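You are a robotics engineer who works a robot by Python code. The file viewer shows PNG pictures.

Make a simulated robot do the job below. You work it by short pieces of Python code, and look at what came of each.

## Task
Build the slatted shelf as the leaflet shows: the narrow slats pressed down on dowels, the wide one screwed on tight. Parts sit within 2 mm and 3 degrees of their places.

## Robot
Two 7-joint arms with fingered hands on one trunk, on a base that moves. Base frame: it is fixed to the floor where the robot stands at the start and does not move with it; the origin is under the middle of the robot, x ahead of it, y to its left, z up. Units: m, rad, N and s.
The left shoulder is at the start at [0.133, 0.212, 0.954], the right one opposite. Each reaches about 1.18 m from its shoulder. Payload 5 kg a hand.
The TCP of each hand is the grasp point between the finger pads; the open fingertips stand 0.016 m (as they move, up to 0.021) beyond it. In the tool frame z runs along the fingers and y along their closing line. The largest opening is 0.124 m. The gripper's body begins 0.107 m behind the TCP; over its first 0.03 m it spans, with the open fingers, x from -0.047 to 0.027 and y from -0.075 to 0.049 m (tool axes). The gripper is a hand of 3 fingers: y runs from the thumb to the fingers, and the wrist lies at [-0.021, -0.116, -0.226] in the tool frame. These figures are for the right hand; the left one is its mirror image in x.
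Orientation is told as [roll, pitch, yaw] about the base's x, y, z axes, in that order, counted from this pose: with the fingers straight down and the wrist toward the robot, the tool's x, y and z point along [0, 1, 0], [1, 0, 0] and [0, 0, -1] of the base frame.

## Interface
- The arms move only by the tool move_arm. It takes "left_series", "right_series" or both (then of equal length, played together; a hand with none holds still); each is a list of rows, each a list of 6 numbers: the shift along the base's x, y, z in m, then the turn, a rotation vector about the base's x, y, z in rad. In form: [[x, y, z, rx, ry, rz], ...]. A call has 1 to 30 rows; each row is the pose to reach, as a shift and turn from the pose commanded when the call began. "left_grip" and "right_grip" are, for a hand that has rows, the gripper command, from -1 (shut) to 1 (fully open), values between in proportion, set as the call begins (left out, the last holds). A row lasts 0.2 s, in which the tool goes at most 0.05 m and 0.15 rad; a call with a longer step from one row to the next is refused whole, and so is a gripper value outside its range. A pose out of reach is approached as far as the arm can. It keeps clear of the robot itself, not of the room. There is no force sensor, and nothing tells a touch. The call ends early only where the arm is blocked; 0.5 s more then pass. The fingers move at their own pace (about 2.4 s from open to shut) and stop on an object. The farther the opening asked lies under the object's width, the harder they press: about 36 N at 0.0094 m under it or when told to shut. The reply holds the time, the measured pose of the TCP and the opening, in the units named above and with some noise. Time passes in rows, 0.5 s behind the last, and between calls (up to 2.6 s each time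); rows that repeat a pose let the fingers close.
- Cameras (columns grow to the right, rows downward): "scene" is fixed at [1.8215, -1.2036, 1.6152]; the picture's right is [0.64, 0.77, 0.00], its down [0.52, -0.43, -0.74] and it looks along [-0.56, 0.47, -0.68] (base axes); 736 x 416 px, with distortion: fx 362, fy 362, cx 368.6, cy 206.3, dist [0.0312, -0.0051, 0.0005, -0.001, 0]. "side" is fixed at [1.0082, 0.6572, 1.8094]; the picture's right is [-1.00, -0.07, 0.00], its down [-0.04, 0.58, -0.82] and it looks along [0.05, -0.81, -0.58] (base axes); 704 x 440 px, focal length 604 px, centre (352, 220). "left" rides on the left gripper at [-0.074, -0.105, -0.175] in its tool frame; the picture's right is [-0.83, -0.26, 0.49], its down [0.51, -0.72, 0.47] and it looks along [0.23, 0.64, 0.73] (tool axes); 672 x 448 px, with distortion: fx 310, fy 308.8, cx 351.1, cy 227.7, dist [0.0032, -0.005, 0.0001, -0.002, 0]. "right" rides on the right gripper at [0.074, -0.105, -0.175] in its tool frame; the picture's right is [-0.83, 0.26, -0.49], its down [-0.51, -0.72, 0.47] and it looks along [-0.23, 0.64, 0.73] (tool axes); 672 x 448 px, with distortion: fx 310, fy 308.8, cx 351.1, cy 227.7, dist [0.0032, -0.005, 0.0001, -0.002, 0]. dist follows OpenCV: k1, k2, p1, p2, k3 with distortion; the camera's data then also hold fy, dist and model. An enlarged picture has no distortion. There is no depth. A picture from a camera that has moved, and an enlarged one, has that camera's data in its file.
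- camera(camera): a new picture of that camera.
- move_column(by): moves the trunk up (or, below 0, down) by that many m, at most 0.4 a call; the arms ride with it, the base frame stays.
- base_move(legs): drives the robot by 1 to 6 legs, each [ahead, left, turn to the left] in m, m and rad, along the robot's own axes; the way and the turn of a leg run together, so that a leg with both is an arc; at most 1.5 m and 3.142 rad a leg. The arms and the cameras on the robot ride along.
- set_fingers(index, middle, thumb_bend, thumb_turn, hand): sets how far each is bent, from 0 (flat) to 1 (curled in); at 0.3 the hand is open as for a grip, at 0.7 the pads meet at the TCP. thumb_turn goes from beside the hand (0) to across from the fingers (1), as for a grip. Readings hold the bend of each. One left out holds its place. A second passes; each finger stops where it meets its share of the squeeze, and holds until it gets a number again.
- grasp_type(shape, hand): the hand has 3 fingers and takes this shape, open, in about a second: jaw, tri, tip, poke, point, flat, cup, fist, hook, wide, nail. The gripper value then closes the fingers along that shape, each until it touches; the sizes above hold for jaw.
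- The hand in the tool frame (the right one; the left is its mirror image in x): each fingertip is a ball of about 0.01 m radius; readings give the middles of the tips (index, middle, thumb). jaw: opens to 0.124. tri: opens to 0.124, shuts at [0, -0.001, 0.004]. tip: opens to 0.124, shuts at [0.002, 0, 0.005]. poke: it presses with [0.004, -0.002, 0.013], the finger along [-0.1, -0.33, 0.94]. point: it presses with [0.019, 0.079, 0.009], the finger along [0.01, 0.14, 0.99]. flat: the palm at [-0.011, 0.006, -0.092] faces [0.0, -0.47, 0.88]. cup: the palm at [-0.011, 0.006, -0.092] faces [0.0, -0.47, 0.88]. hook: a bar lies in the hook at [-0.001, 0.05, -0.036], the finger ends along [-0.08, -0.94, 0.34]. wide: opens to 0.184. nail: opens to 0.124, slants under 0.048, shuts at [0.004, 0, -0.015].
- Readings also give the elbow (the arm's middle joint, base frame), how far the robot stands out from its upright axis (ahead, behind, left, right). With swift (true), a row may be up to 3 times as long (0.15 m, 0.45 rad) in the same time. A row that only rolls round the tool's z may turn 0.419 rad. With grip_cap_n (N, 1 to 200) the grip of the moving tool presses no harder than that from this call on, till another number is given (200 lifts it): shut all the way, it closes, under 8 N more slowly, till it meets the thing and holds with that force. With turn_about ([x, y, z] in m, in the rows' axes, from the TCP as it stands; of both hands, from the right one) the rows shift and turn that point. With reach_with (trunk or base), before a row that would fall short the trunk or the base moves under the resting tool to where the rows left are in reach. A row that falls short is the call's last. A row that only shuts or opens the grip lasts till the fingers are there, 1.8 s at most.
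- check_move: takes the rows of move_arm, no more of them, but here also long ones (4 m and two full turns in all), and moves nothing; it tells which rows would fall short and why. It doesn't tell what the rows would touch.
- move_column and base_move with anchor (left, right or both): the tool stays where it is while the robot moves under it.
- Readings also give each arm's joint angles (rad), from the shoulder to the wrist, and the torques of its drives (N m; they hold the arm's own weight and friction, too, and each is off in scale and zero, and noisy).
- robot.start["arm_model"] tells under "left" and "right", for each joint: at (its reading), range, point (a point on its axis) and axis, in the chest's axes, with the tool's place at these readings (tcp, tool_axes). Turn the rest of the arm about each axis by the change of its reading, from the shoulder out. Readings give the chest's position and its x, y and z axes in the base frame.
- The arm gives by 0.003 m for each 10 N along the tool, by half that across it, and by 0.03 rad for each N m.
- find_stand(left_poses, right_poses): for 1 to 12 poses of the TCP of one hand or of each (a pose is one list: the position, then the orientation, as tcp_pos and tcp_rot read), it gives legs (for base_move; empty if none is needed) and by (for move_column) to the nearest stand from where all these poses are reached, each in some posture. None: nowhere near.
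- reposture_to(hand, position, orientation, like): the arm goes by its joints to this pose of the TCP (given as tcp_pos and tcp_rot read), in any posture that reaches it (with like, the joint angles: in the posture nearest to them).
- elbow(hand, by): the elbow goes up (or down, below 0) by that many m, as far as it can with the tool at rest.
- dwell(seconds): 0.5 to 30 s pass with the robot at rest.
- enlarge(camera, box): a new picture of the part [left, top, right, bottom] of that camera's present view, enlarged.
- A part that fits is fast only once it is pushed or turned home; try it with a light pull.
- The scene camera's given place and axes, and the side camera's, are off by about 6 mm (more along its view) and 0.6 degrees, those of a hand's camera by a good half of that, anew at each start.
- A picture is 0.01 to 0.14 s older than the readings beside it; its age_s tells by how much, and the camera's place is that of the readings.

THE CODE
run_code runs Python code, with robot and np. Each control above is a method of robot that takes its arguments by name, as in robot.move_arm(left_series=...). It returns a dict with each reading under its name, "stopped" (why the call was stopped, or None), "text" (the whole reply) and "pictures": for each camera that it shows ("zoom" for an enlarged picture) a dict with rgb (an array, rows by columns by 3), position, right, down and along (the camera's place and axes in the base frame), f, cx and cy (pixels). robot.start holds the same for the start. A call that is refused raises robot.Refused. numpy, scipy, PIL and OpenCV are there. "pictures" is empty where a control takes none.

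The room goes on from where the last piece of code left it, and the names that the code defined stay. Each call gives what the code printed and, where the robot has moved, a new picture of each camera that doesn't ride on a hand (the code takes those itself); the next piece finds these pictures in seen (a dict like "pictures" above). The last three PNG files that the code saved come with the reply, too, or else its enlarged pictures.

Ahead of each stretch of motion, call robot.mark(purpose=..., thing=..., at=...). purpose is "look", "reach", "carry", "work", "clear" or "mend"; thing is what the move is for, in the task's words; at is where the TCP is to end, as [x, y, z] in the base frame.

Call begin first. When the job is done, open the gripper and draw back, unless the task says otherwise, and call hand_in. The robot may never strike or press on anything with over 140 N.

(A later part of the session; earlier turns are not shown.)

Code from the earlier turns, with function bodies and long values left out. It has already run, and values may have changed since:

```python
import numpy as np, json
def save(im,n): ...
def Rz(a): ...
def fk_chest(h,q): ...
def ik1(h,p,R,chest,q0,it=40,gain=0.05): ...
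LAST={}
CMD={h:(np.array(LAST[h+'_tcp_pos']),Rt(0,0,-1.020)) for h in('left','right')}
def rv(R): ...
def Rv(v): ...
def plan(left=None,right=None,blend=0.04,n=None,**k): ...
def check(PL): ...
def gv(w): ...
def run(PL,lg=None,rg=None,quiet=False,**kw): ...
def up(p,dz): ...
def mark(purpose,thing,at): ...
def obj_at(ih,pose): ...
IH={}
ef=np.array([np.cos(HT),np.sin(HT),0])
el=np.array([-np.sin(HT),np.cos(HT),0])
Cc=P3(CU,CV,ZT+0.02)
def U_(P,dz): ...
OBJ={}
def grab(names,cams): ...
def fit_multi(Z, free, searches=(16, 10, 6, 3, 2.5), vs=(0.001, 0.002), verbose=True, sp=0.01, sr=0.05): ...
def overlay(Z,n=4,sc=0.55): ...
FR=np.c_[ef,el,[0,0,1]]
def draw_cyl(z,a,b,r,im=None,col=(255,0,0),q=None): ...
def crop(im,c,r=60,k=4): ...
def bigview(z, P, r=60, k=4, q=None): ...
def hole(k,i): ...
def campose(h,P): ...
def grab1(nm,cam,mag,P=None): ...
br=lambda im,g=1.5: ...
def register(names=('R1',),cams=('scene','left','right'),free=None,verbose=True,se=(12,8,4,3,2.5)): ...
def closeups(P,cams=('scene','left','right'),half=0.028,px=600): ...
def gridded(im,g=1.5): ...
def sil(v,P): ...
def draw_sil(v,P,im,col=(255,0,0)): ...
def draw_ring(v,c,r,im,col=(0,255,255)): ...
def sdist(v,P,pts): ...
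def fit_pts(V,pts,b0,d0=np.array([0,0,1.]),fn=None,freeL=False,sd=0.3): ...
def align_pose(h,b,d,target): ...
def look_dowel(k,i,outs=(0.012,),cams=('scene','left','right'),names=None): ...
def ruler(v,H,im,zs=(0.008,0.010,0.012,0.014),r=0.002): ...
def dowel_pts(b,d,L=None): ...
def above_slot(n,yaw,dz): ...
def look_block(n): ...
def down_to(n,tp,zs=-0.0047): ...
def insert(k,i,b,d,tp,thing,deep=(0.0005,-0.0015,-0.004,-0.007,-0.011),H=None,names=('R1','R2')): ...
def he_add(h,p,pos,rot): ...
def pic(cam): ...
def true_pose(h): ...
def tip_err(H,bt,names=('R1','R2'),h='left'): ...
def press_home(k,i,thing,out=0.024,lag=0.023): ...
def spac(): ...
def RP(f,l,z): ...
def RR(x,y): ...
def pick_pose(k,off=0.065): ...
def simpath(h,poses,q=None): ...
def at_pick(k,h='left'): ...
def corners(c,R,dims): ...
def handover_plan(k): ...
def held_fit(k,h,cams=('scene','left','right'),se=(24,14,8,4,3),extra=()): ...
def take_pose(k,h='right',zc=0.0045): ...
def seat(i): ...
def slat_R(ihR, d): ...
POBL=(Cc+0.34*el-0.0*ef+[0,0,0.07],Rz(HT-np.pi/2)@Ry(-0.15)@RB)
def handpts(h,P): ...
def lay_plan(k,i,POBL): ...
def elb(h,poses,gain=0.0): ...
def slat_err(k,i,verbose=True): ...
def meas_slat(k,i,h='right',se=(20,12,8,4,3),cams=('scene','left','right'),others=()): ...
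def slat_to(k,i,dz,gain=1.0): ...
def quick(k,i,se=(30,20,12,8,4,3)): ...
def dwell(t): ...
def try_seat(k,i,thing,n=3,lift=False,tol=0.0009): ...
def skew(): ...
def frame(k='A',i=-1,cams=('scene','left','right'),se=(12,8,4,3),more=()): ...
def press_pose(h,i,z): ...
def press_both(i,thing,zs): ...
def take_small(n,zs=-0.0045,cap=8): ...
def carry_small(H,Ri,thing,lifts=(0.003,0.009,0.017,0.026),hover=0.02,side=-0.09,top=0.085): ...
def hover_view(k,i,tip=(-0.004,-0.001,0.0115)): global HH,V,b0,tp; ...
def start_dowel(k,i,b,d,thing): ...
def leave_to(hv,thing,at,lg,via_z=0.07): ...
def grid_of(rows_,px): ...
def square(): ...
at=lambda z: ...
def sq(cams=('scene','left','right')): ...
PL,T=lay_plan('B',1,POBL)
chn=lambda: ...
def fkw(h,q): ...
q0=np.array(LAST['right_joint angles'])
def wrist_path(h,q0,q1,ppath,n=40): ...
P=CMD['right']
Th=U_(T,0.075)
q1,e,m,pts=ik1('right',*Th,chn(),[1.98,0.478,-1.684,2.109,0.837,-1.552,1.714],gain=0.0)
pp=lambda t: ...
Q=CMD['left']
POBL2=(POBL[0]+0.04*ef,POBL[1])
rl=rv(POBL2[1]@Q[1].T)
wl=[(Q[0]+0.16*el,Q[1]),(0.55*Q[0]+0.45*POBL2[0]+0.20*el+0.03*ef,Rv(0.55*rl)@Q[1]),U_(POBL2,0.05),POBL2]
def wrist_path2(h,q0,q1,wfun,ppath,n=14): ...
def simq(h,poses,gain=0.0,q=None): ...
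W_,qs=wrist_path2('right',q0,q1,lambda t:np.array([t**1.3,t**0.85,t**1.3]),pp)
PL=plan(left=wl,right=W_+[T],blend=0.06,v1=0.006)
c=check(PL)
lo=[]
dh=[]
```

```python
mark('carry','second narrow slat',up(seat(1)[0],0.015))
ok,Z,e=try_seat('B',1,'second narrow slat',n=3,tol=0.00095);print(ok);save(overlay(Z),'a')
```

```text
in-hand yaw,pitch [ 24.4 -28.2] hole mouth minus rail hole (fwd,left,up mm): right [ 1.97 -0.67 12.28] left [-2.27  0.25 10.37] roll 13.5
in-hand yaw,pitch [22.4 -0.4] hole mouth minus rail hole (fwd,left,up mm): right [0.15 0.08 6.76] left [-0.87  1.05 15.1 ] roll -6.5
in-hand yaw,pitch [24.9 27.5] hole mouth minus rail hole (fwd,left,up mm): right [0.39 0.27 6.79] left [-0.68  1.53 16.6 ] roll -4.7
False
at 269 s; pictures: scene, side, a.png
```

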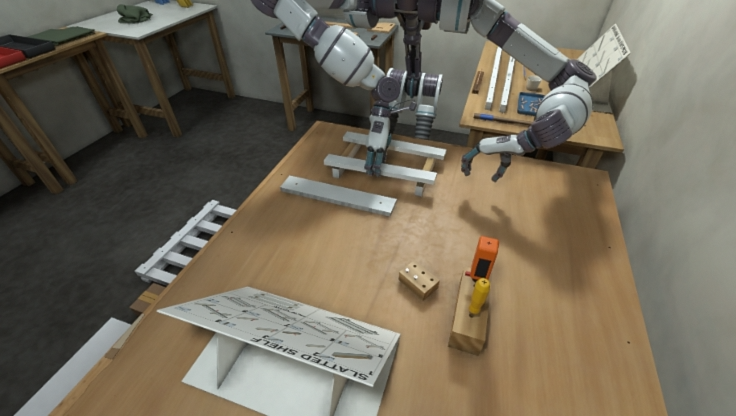

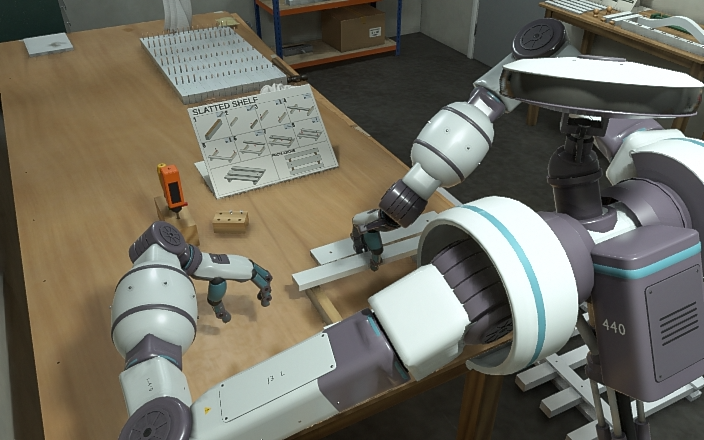

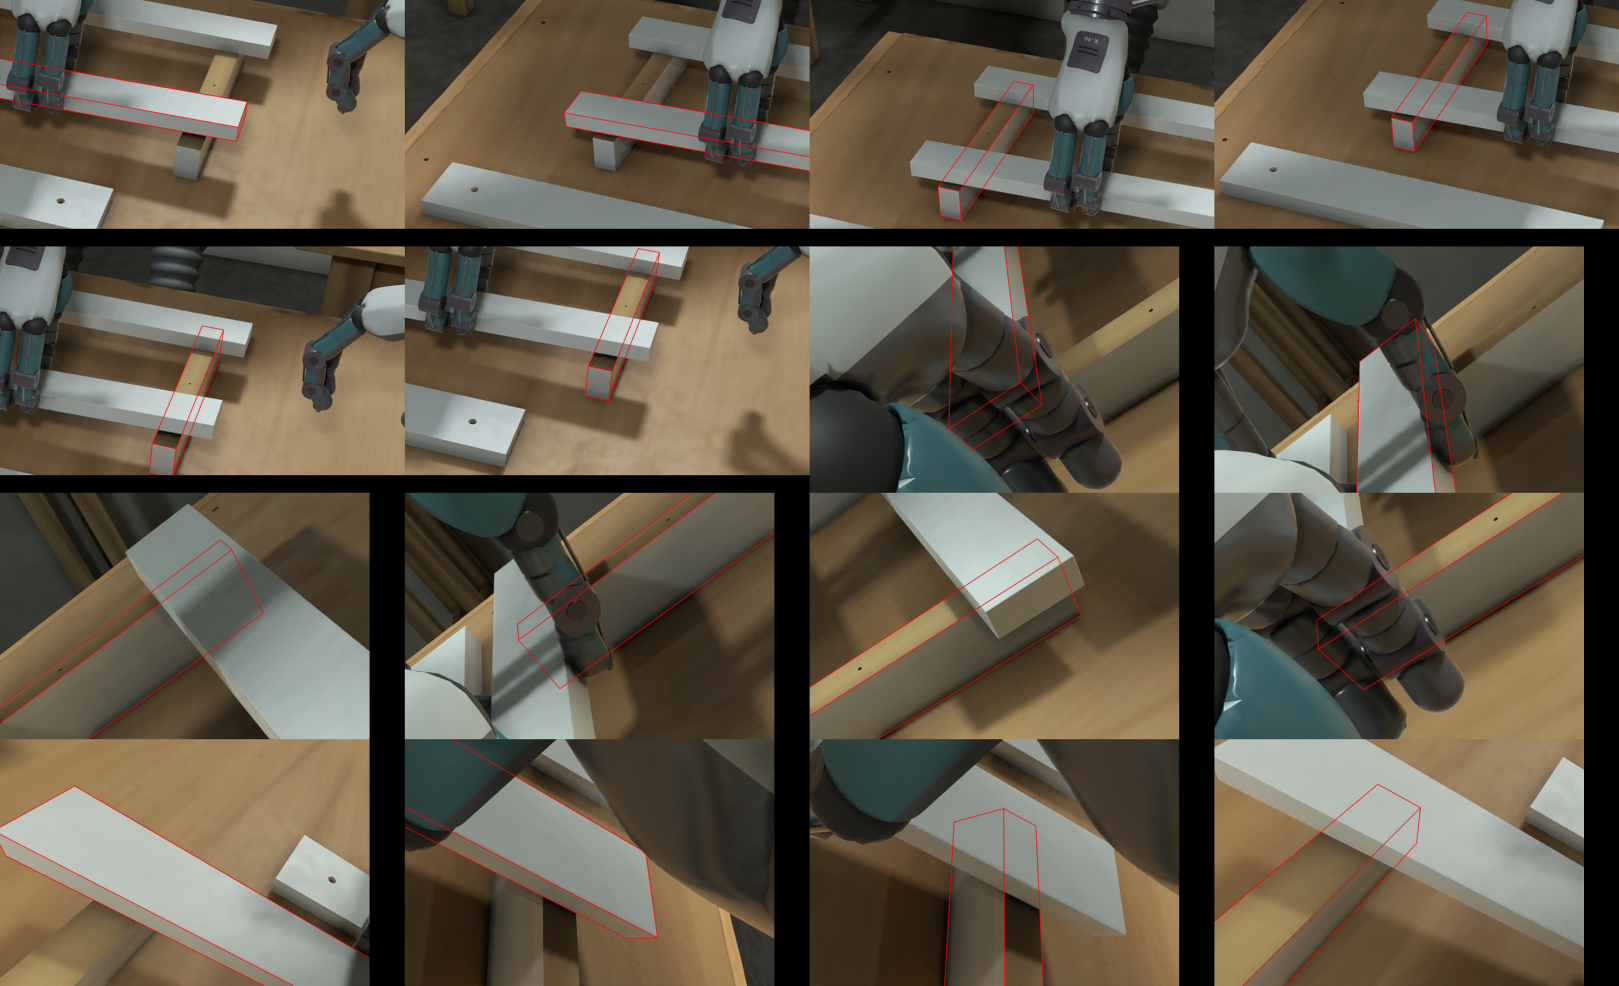

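```python
P=CMD['right'];D=Rz(-0.0025)
Q=(P[0]+0.0004*ef-0.0012*el+[0,0,-0.0022],Rv(-0.012*ef)@D@P[1])
r=run({'right':[Q]});Z,e=quick('B',1);spac()
```

```text
t 269.2 rows 1 chest [0.6903, -0.0638, 1.2647]
  right [ 1.0426 -0.5263  0.8585] err mm [-1.1 -1.3 -1.1] mrad [ 0.3 -2.8  2.5] w 0.0403 q [2.276, 0.264, -2.246, 2.049, 0.826, -1.169, 2.11] elb [0.6775, -0.6327, 1.3526]
in-hand yaw,pitch [13.6 25.5] hole mouth minus rail hole (fwd,left,up mm): right [-0.31 -0.07  6.51] left [ 1.61  0.47 12.27] roll -5.5
near 309.96 far 309.38
at 269 s; pictures: scene, side, 2268_zoom.png, 2269_zoom.png, 2270_zoom.png
```

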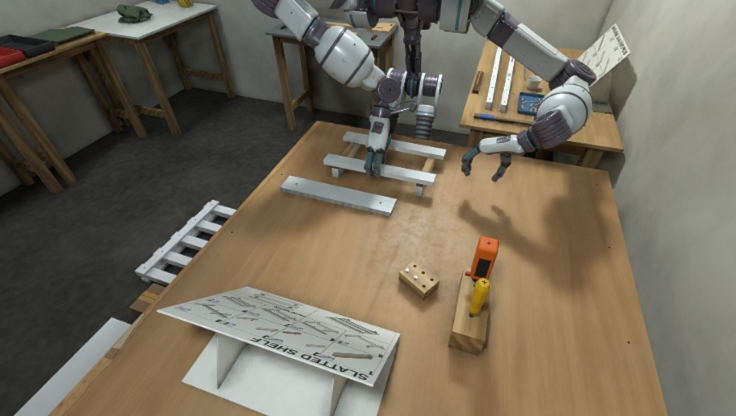

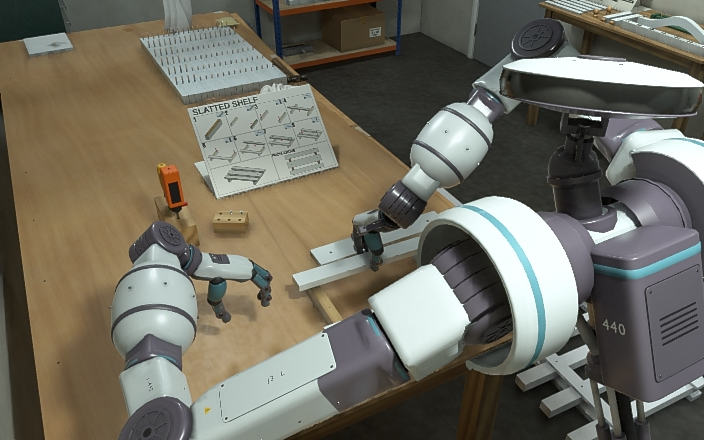

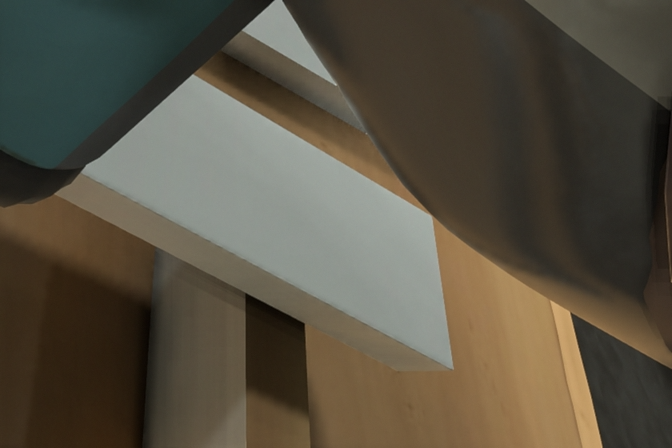

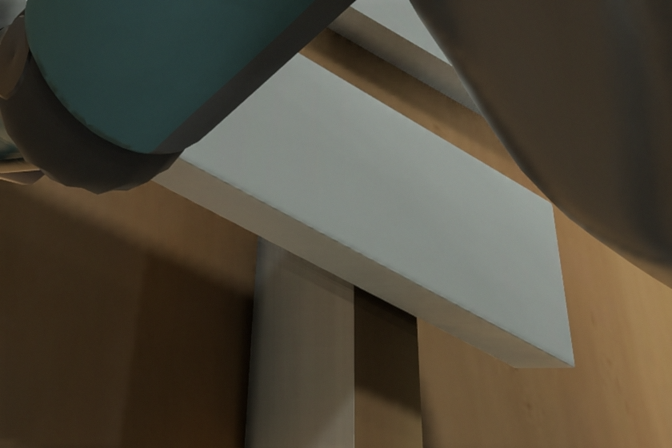

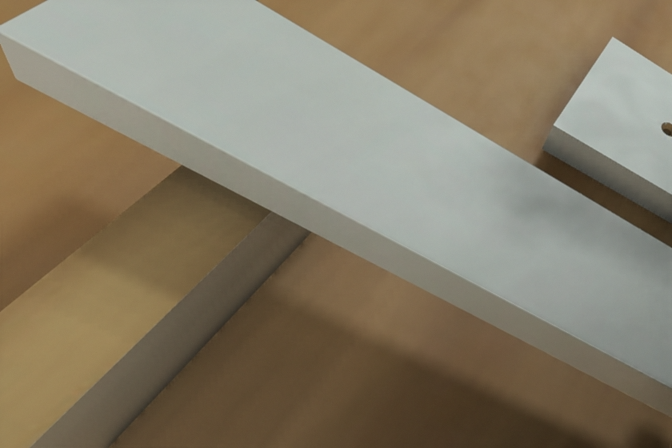

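```python
P=CMD['right']
Q=(P[0]-0.0006*ef-0.0002*el+[0,0,-0.0007],Rz(0.004)@P[1])
r=run({'right':[Q]});Z,e=quick('B',1);spac();save(np.zeros((10,10,3),np.uint8),'a')
```

```text
t 269.7 rows 1 chest [0.6902, -0.0639, 1.2647]
  right [ 1.0436 -0.5255  0.8595] err mm [ 0.3 -1.   0.6] mrad [ 0.3 -2.8 -1.5] w 0.0403 q [2.276, 0.265, -2.246, 2.051, 0.824, -1.171, 2.11] elb [0.6775, -0.6327, 1.3526]
in-hand yaw,pitch [19.6 25.3] hole mouth minus rail hole (fwd,left,up mm): right [-0.65 -0.3   6.39] left [-0.76  0.29 12.14] roll -4.9
near 309.98 far 309.36
at 270 s; pictures: scene, side, a.png
```

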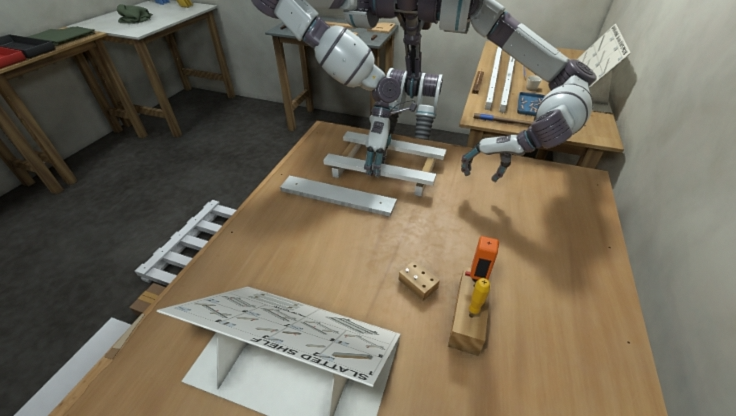

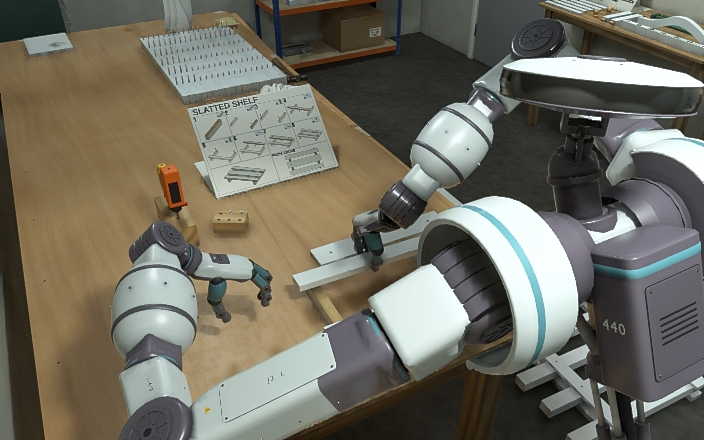

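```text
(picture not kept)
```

```python
P=CMD['right'];mark('work','second narrow slat',up(P[0],-0.005))
Q=(P[0]+0.0002*ef,Rv(-0.015*ef)@P[1])
r=run({'right':[U_(Q,-0.002),U_(Q,-0.004),U_(Q,-0.006)]});Z,e=quick('B',1);spac();save(overlay(Z),'a')
```

```text
t 270.8 rows 3 chest [0.691, -0.063, 1.2622]
  right [ 1.0423 -0.5247  0.8554] err mm [-1.1  0.   2.5] mrad [ 2.2  2.9 -2.5] w 0.0403 q [2.236, 0.281, -2.203, 2.046, 0.82, -1.222, 2.065] elb [0.6718, -0.639, 1.3319]
in-hand yaw,pitch [17.8 27.4] hole mouth minus rail hole (fwd,left,up mm): right [-0.24 -0.07  5.74] left [ 0.51 -0.1   5.95] roll -3.6
near 309.96 far 310.02
at 271 s; pictures: scene, side, a.png
```

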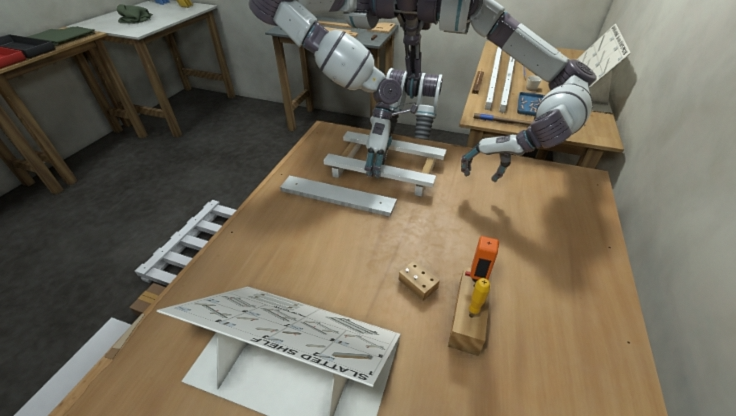

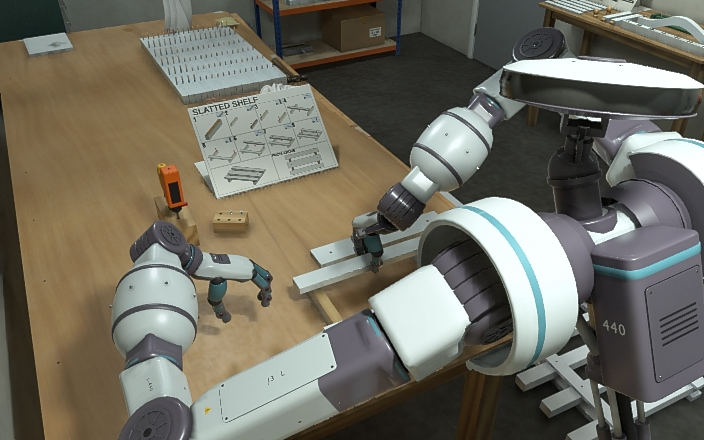

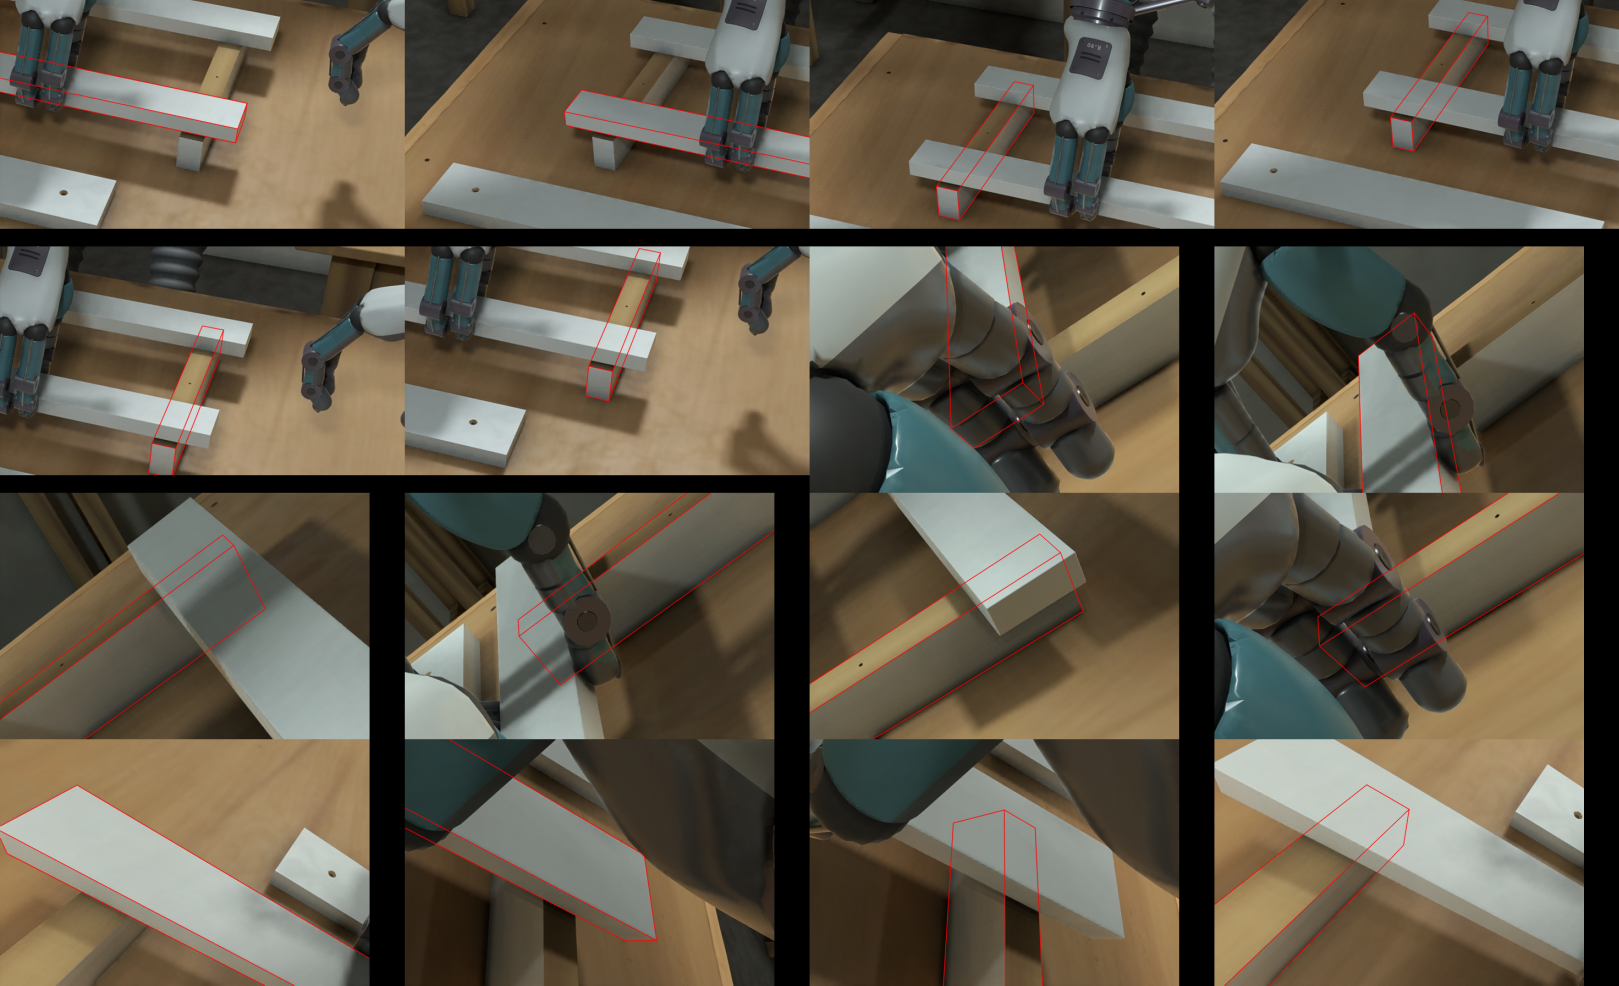

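```python
def sq2(cams=('scene','left','right'),Bfree='6',se=(8,4,3,2.5)):
    Z=grab(['A','B','R1','R2'],list(cams));fit_multi(Z,{'A':'flat','B':Bfree,'R1':'flat','R2':'flat'},searches=se,verbose=False);square();slat_err('B',1)
    A_,B_=OBJ['A'],OBJ['B'];d=A_['R'][:,0]*np.sign(A_['R'][:,0]@el);print('B minus A along the slats (+left)',round(1000*float((B_['c']-A_['c'])@d),2));return Z
Z=sq2();Z=sq2(('scene',));save(overlay(Z),'a')
```

```text
hole mouth minus rail hole (fwd,left,up mm): right [-0.24  0.07  0.  ] left [0.31 0.12 0.  ] roll 0.0
R2 in R1 [ -2.58 309.96   0.  ] [0.  0.  0.3]
near 309.95 far 309.99
far holes off square (+left) [-1.18, -1.14]
abs [('R1', array([ -94.6, -155.9])), ('R1', array([  85.4, -159.5])), ('R2', array([-90.9, 154.1])), ('R2', array([ 89. , 150.5]))]
hole mouth minus rail hole (fwd,left,up mm): right [-1.79 -0.51  4.54] left [-1.45 -0.51  4.91] roll -3.7
B minus A along the slats (+left) -1.8
hole mouth minus rail hole (fwd,left,up mm): right [-0.36  0.07  0.  ] left [0.85 0.1  0.  ] roll 0.0
R2 in R1 [ -2.8  309.96   0.  ] [0.  0.  0.1]
near 309.96 far 309.98
far holes off square (+left) [-0.92, -0.9]
abs [('R1', array([ -94.6, -155.9])), ('R1', array([  85.4, -159.5])), ('R2', array([-91.2, 154.1])), ('R2', array([ 88.8, 150.5]))]
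hole mouth minus rail hole (fwd,left,up mm): right [-2.71 -1.08  3.94] left [-4.86 -1.06  1.85] roll -8.5
B minus A along the slats (+left) -2.07
at 271 s; pictures: a.png
```

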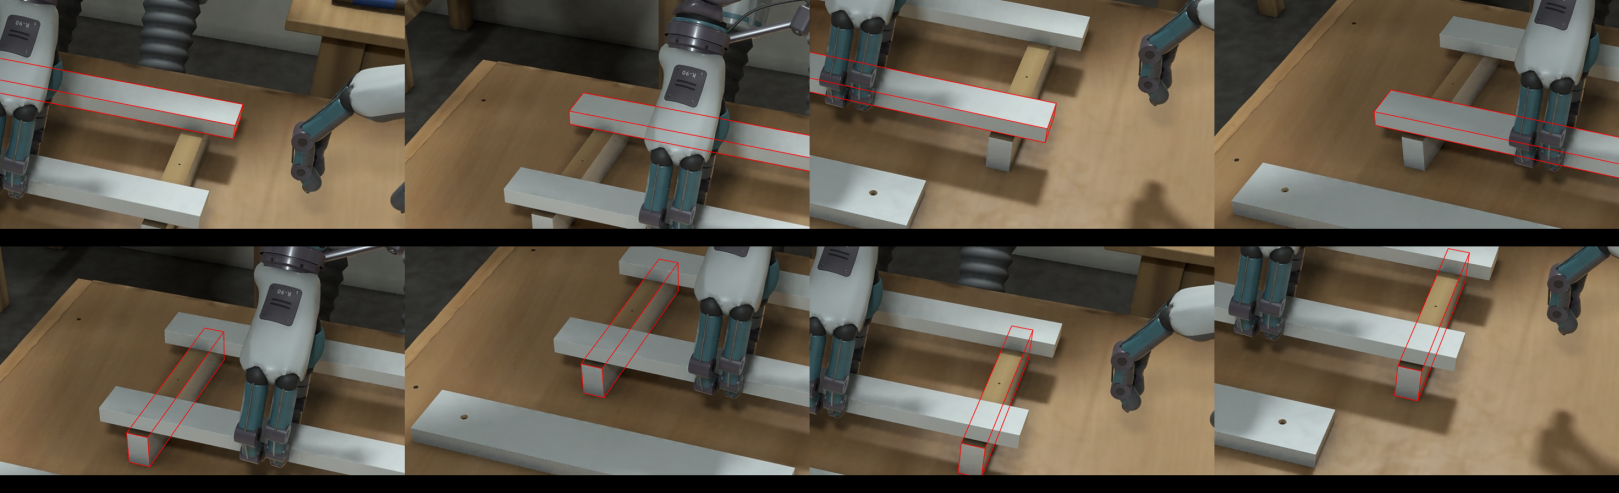

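```python
P=CMD['right'];r=run({'right':[(P[0]+0.001*el+[0,0,0.001],P[1]),(P[0]+0.0019*el+[0,0,0.001],P[1])]})
c,d=seat(1);OBJ['B']['c']=up(c,0.0058)+0.001*el
Z,e=quick('B',1);Z=sq2();save(np.zeros((10,10,3),np.uint8),'a')
```

```text
t 271.7 rows 2 chest [0.6906, -0.0631, 1.2622]
  right [ 1.0452 -0.5262  0.8552] err mm [ 0.2 -2.5  1.3] mrad [ 2.2  2.9 -2.5] w 0.04 q [2.236, 0.279, -2.201, 2.044, 0.824, -1.223, 2.063] elb [0.6717, -0.6385, 1.3304]
in-hand yaw,pitch [19.8 27.3] hole mouth minus rail hole (fwd,left,up mm): right [-0.09 -0.05  5.7 ] left [ 0.33 -0.09  6.  ] roll -3.4
hole mouth minus rail hole (fwd,left,up mm): right [0.09 0.04 0.  ] left [0.21 0.04 0.  ] roll 0.0
R2 in R1 [ -2.08 310.06   0.  ] [0.  0.  0.7]
near 310.00 far 310.13
far holes off square (+left) [-1.14, -1.0]
abs [('R1', array([ -95.1, -155.8])), ('R1', array([  84.9, -159.2])), ('R2', array([-91.4, 154.2])), ('R2', array([ 88.6, 150.9]))]
hole mouth minus rail hole (fwd,left,up mm): right [ 0.1  -0.02  5.83] left [ 0.87 -0.16  6.41] roll -4.3
B minus A along the slats (+left) -1.21
at 272 s; pictures: scene, side, a.png
```

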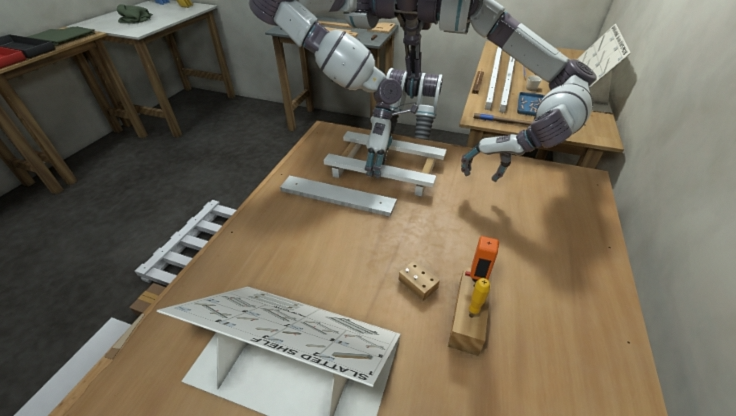

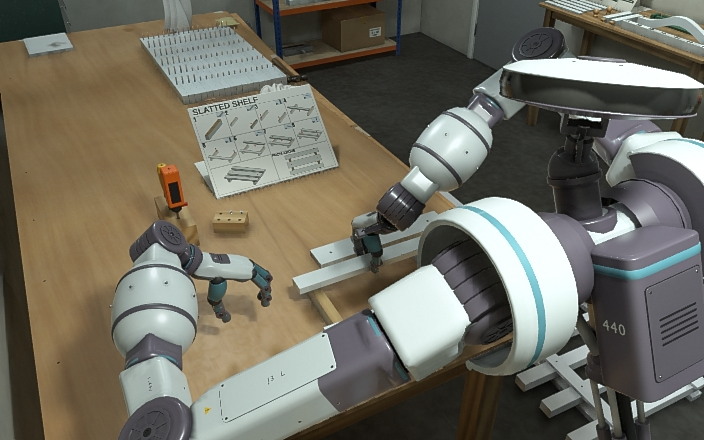

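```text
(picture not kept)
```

```python
P=CMD['right'];r=run({'right':[(P[0]+0.0012*el,P[1])]})
Z,e=quick('B',1);Z=sq2();save(np.zeros((10,10,3),np.uint8),'a')
```

```text
t 272.4 rows 1 chest [0.6907, -0.063, 1.2622]
  right [ 1.046  -0.5231  0.8558] err mm [-0.  -0.   1.9] mrad [ 2.2  2.9 -2.5] w 0.0398 q [2.234, 0.276, -2.199, 2.042, 0.824, -1.225, 2.065] elb [0.6747, -0.6378, 1.3328]
in-hand yaw,pitch [25.5 27.8] hole mouth minus rail hole (fwd,left,up mm): right [-0.21 -0.04  5.59] left [-0.08 -0.02  5.82] roll -3.3
hole mouth minus rail hole (fwd,left,up mm): right [0.34 0.11 0.  ] left [0.38 0.11 0.  ] roll 0.0
R2 in R1 [ -2.1  310.08   0.  ] [0. 0. 1.]
near 310.00 far 310.18
far holes off square (+left) [-1.2, -1.02]
abs [('R1', array([ -95. , -154.9])), ('R1', array([  85. , -157.2])), ('R2', array([-93.1, 155.1])), ('R2', array([ 86.9, 153. ]))]
hole mouth minus rail hole (fwd,left,up mm): right [ 0.36 -0.01  5.78] left [ 0.9  -0.19  6.56] roll -3.1
B minus A along the slats (+left) -1.34
at 272 s; pictures: scene, side, a.png
```

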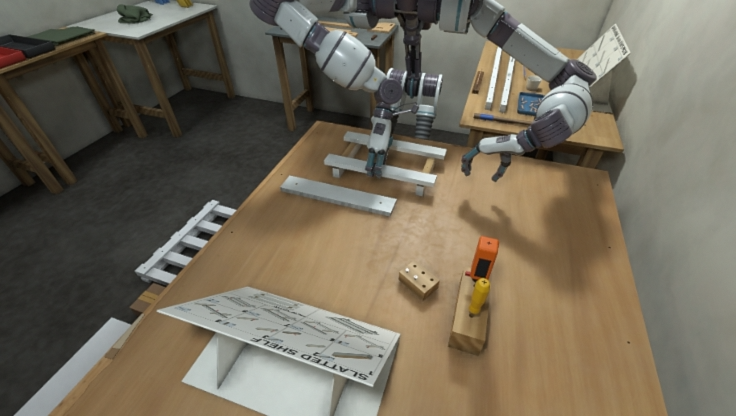

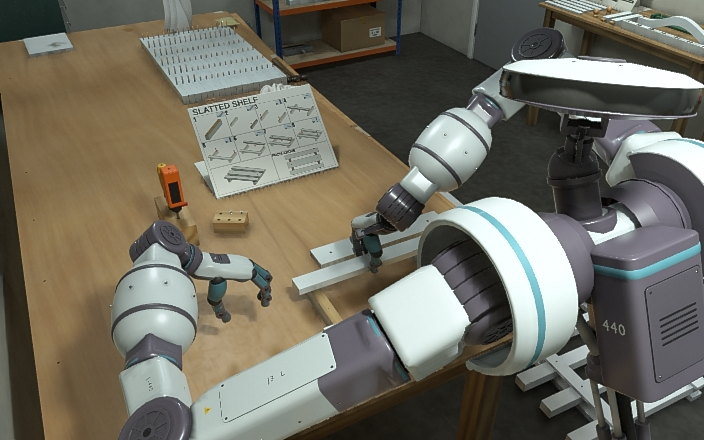

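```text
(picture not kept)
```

```python
T=press_pose('left',-1,0.047);P=CMD['left']
PL=plan(left=[(0.5*(P[0]+T[0])+[0,0,0.03],T[1]),U_(T,0.02),T,U_(T,-0.020)],blend=0.03,v1=0.003,acc=0.008);c=check(PL);print(elb('left',PL['left'])[:,2:].T)
if 'every row' in c['text']:
    mark('work','first narrow slat',up(T[0],-0.014));r=run(PL,lg=gv(0.008))
    Z=sq2();tp=true_pose('left');print('tcp vs cmd',(FR.T@(tp[0]-CMD['left'][0])*1000).round(1),'tcp over hole',(FR.T@(tp[0]-hole('R2',-1))*1000).round(1),LAST['left_fingertips'])
save(overlay(Z),'a')
```

```text
10 rows: every row is in reach
left fingertips at the last pose, as now bent (base frame): [[1.041, -0.303, 0.858], [1.054, -0.323, 0.858], [1.121, -0.263, 0.86]]
[[1.06 1.07 1.08 1.08 1.08 1.07 1.06 1.05 1.05 1.05]
 [0.58 0.61 0.55 0.43 0.34 0.27 0.21 0.21 0.22 0.23]]
t 274.9 rows 10 chest [0.6901, -0.0641, 1.2639]
  left [ 1.0821 -0.2858  0.8693] err mm [-1.1  1.3  6.7] mrad [-2.8  0.7  5.7] w 0.0072 q [0.668, 1.122, -0.436, 2.292, 1.557, -1.237, -0.78] elb [1.2826, 0.1835, 1.0509]
hole mouth minus rail hole (fwd,left,up mm): right [0.13 0.17 0.  ] left [-0.02  0.2   0.  ] roll 0.0
R2 in R1 [ -1.94 310.06   0.  ] [0. 0. 1.]
near 309.97 far 310.15
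far holes off square (+left) [-1.22, -1.04]
abs [('R1', array([ -95. , -154.9])), ('R1', array([  85. , -157.2])), ('R2', array([-92.9, 155.1])), ('R2', array([ 87. , 152.9]))]
hole mouth minus rail hole (fwd,left,up mm): right [0.4  0.15 5.82] left [0.31 0.   6.14] roll -3.6
B minus A along the slats (+left) -1.24
tcp vs cmd [-0.8 -0.9  7.5] tcp over hole [-2.9 -0.8 34.5] [[-0.0082, 0.0133, 0.0053], [0.0161, 0.0134, 0.0053], [0.0002, -0.0154, 0.0035]]
at 275 s; pictures: scene, side, a.png
```

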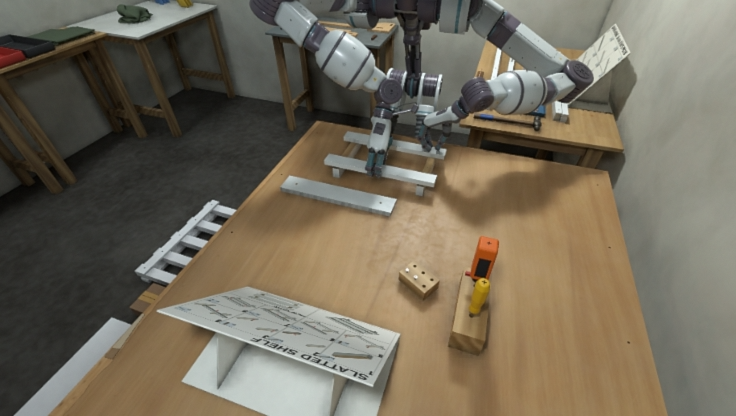

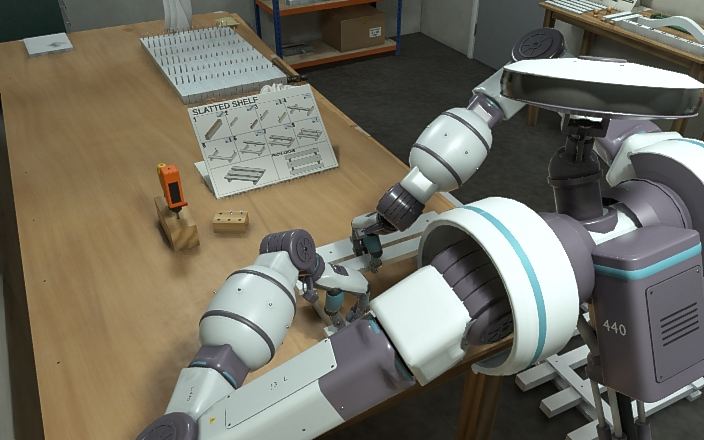

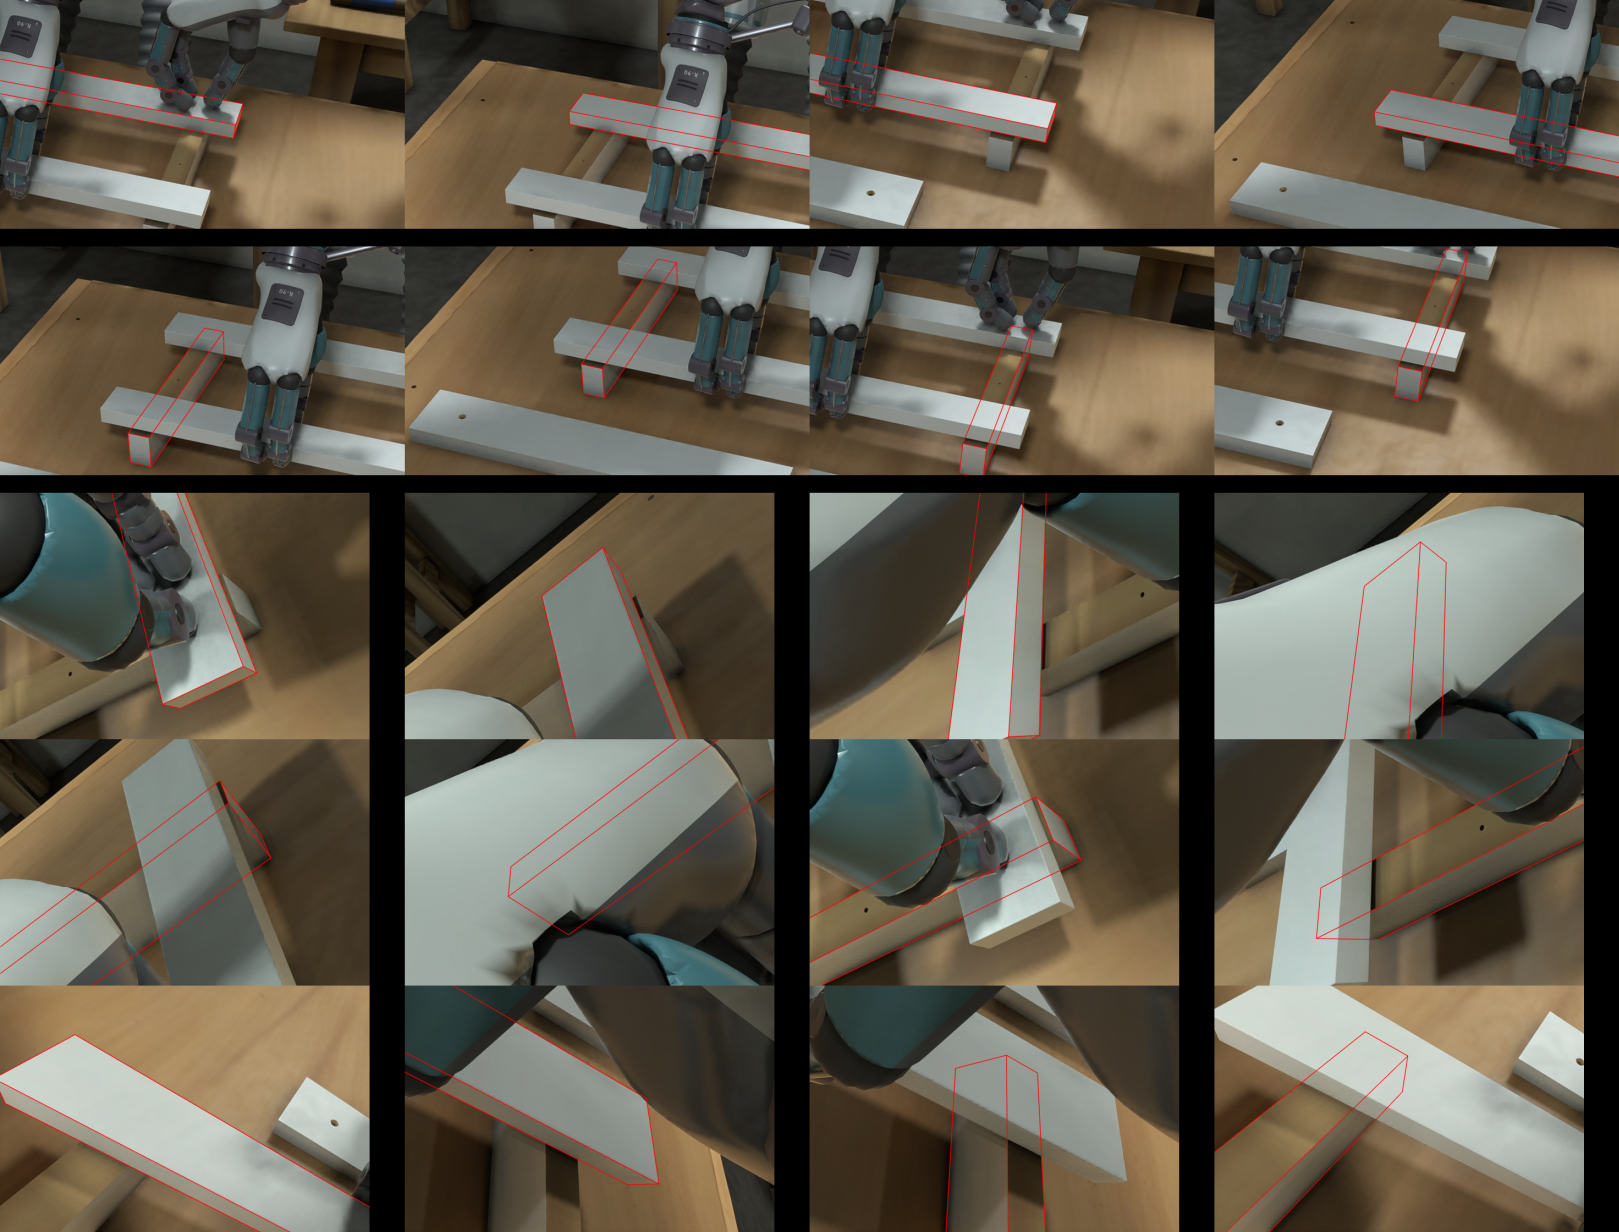

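```python
mark('work','second narrow slat',CMD['right'][0]+0.0012*el-0.0008*ef)
P=CMD['right'];r=run({'right':[(P[0]+0.0012*el-0.0008*ef,Rz(-0.002)@P[1])]})
Z=sq2();save(np.zeros((10,10,3),np.uint8),'a')
```

```text
t 275.6 rows 1 chest [0.6903, -0.0642, 1.2637]
  right [ 1.0457 -0.5234  0.8551] err mm [-0.9 -1.6  1.2] mrad [ 2.2  2.9 -0.5] w 0.0405 q [2.232, 0.274, -2.199, 2.04, 0.826, -1.227, 2.065] elb [0.6742, -0.6386, 1.3304]
hole mouth minus rail hole (fwd,left,up mm): right [0.15 0.19 0.  ] left [-0.    0.16  0.  ] roll 0.0
R2 in R1 [ -1.23 310.09   0.  ] [0.  0.  0.7]
near 310.02 far 310.15
far holes off square (+left) [-0.8, -0.67]
abs [('R1', array([ -95. , -154.9])), ('R1', array([  84.9, -156.8])), ('R2', array([-92.9, 155.1])), ('R2', array([ 87. , 153.3]))]
hole mouth minus rail hole (fwd,left,up mm): right [0.2  0.11 5.81] left [ 0.13 -0.04  6.17] roll -2.9
B minus A along the slats (+left) -0.89
at 276 s; pictures: scene, side, a.png
```

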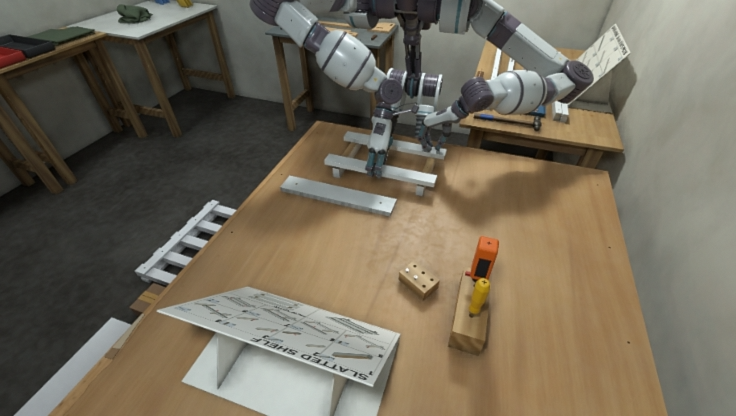

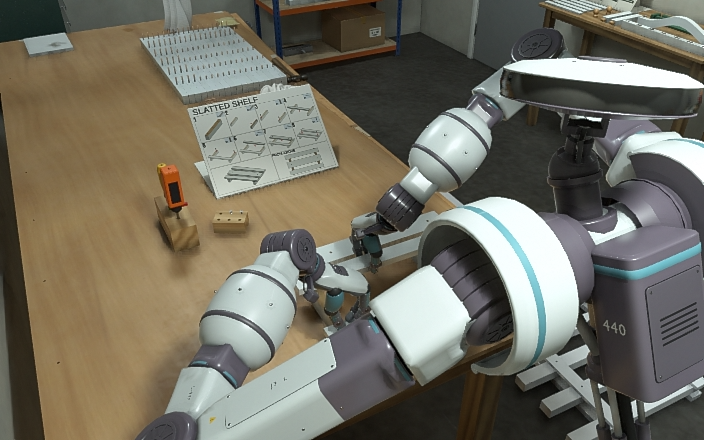

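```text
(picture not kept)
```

```python
P=CMD['right'];r=run({'right':[(P[0]+0.0012*el-0.0004*ef,P[1])]})
Z=sq2();save(np.zeros((10,10,3),np.uint8),'a')
```

```text
t 276.3 rows 1 chest [0.6905, -0.0642, 1.2637]
  right [ 1.045  -0.5226  0.8553] err mm [-2.4 -1.8  1.4] mrad [-0.   2.7 -1.5] w 0.0414 q [2.232, 0.274, -2.197, 2.044, 0.826, -1.23, 2.066] elb [0.6748, -0.6387, 1.3315]
hole mouth minus rail hole (fwd,left,up mm): right [0.15 0.15 0.  ] left [0.01 0.13 0.  ] roll 0.0
R2 in R1 [  0.82 310.08   0.  ] [0.  0.  0.7]
near 310.02 far 310.15
far holes off square (+left) [0.4, 0.52]
abs [('R1', array([ -96.4, -154.8])), ('R1', array([  83.6, -156.3])), ('R2', array([-93. , 155.2])), ('R2', array([ 87. , 153.8]))]
hole mouth minus rail hole (fwd,left,up mm): right [-0.01  0.11  5.76] left [ 0.18 -0.04  6.1 ] roll -3.3
B minus A along the slats (+left) 0.34
at 276 s; pictures: scene, side, a.png
```

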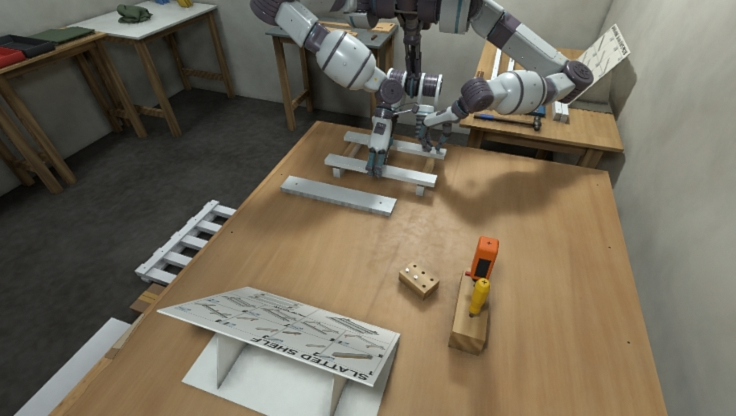

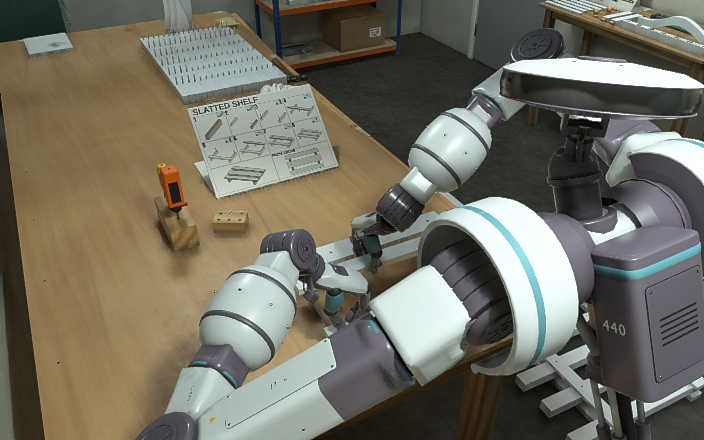

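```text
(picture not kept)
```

```python
P=CMD['right'];Q=CMD['left'];mark('clear','second narrow slat',up(P[0],0.03))
r=run({'right':[P,P,U_(P,0.004),U_(P,0.014),U_(P,0.028)],'left':[Q,Q,U_(Q,0.004),U_(Q,0.012),U_(Q,0.024)]},rg=gv(0.06),quiet=True)
TR=press_pose('right',1,0.052);TL=press_pose('left',1,0.052)
PL=plan(right=[U_(P,0.05),U_(TR,0.025),TR],left=[U_(Q,0.05),U_(TL,0.025),TL],blend=0.03,v0=0.014,v1=0.004);c=check(PL)
print(simq('right',PL['right'])[::2]);print(elb('left',PL['left'])[:,2:].T)
if 'every row' in c['text']:
    mark('reach','second narrow slat',TR[0]);r=run(PL,rg=gv(0.008));Z=sq2();save(overlay(Z),'a')
```

```text
15 rows: every row is in reach
left fingertips at the last pose, as now bent (base frame): [[1.159, -0.441, 0.883], [1.172, -0.462, 0.883], [1.189, -0.433, 0.884]]
right fingertips at the last pose, as now bent (base frame): [[0.938, -0.573, 0.883], [0.951, -0.593, 0.883], [0.874, -0.623, 0.884]]
[[ 2.3   0.3  -2.16  2.08  0.89 -1.23  2.01  0.    1.36]
 [ 2.34  0.4  -2.21  2.13  0.81 -1.05  1.83  0.    1.37]
 [ 2.38  0.5  -2.27  2.14  0.75 -0.81  1.58  0.    1.38]
 [ 2.45  0.55 -2.38  2.13  0.78 -0.53  1.3   0.    1.41]
 [ 2.57  0.51 -2.57  2.08  0.92 -0.19  0.99  0.    1.45]
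 [ 2.45  0.7  -2.39  2.01  1.92 -0.33 -0.36  0.    1.39]
 [ 2.29  0.81 -2.18  1.94  2.1  -0.59 -0.8   0.    1.33]
 [ 2.23  0.81 -2.16  1.91  2.12 -0.6  -0.89  0.    1.31]]
[[1.05 1.05 1.05 1.04 1.03 1.02 1.02 1.01 1.01 1.01 1.01 1.   1.   1.   1.  ]
 [0.2  0.2  0.23 0.26 0.31 0.36 0.41 0.47 0.52 0.52 0.51 0.51 0.52 0.52 0.53]]
t 282.9 rows 15 chest [0.69, -0.0632, 1.2635]
  left [ 1.1752 -0.4409  0.8875] err mm [-0.9  0.5 -0.1] mrad [-0.3 -1.4  1.7] w 0.0073 q [1.056, 0.843, -0.572, 1.864, 1.552, -1.47, -0.888] elb [1.2825, 0.0275, 0.9984]
  right [ 0.908  -0.5997  0.8884] err mm [-1.7  0.6  0.8] mrad [ 0.5 -0.9 -4.9] w 0.0069 q [2.142, 0.846, -2.04, 1.908, 2.016, -0.667, -0.822] elb [0.4107, -0.655, 1.2793]
hole mouth minus rail hole (fwd,left,up mm): right [0.07 0.1  0.  ] left [ 0.09 -0.04  0.  ] roll 0.0
R2 in R1 [  0.79 310.15   0.  ] [0.  0.  0.1]
near 310.14 far 310.16
far holes off square (+left) [0.48, 0.49]
abs [('R1', array([ -96.8, -154.7])), ('R1', array([  83.2, -156.2])), ('R2', array([-93.4, 155.4])), ('R2', array([ 86.6, 153.9]))]
hole mouth minus rail hole (fwd,left,up mm): right [0.6  0.06 5.94] left [ 0.65 -0.1   6.13] roll -4.6
B minus A along the slats (+left) 0.44
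at 283 s; pictures: scene, side, a.png
```

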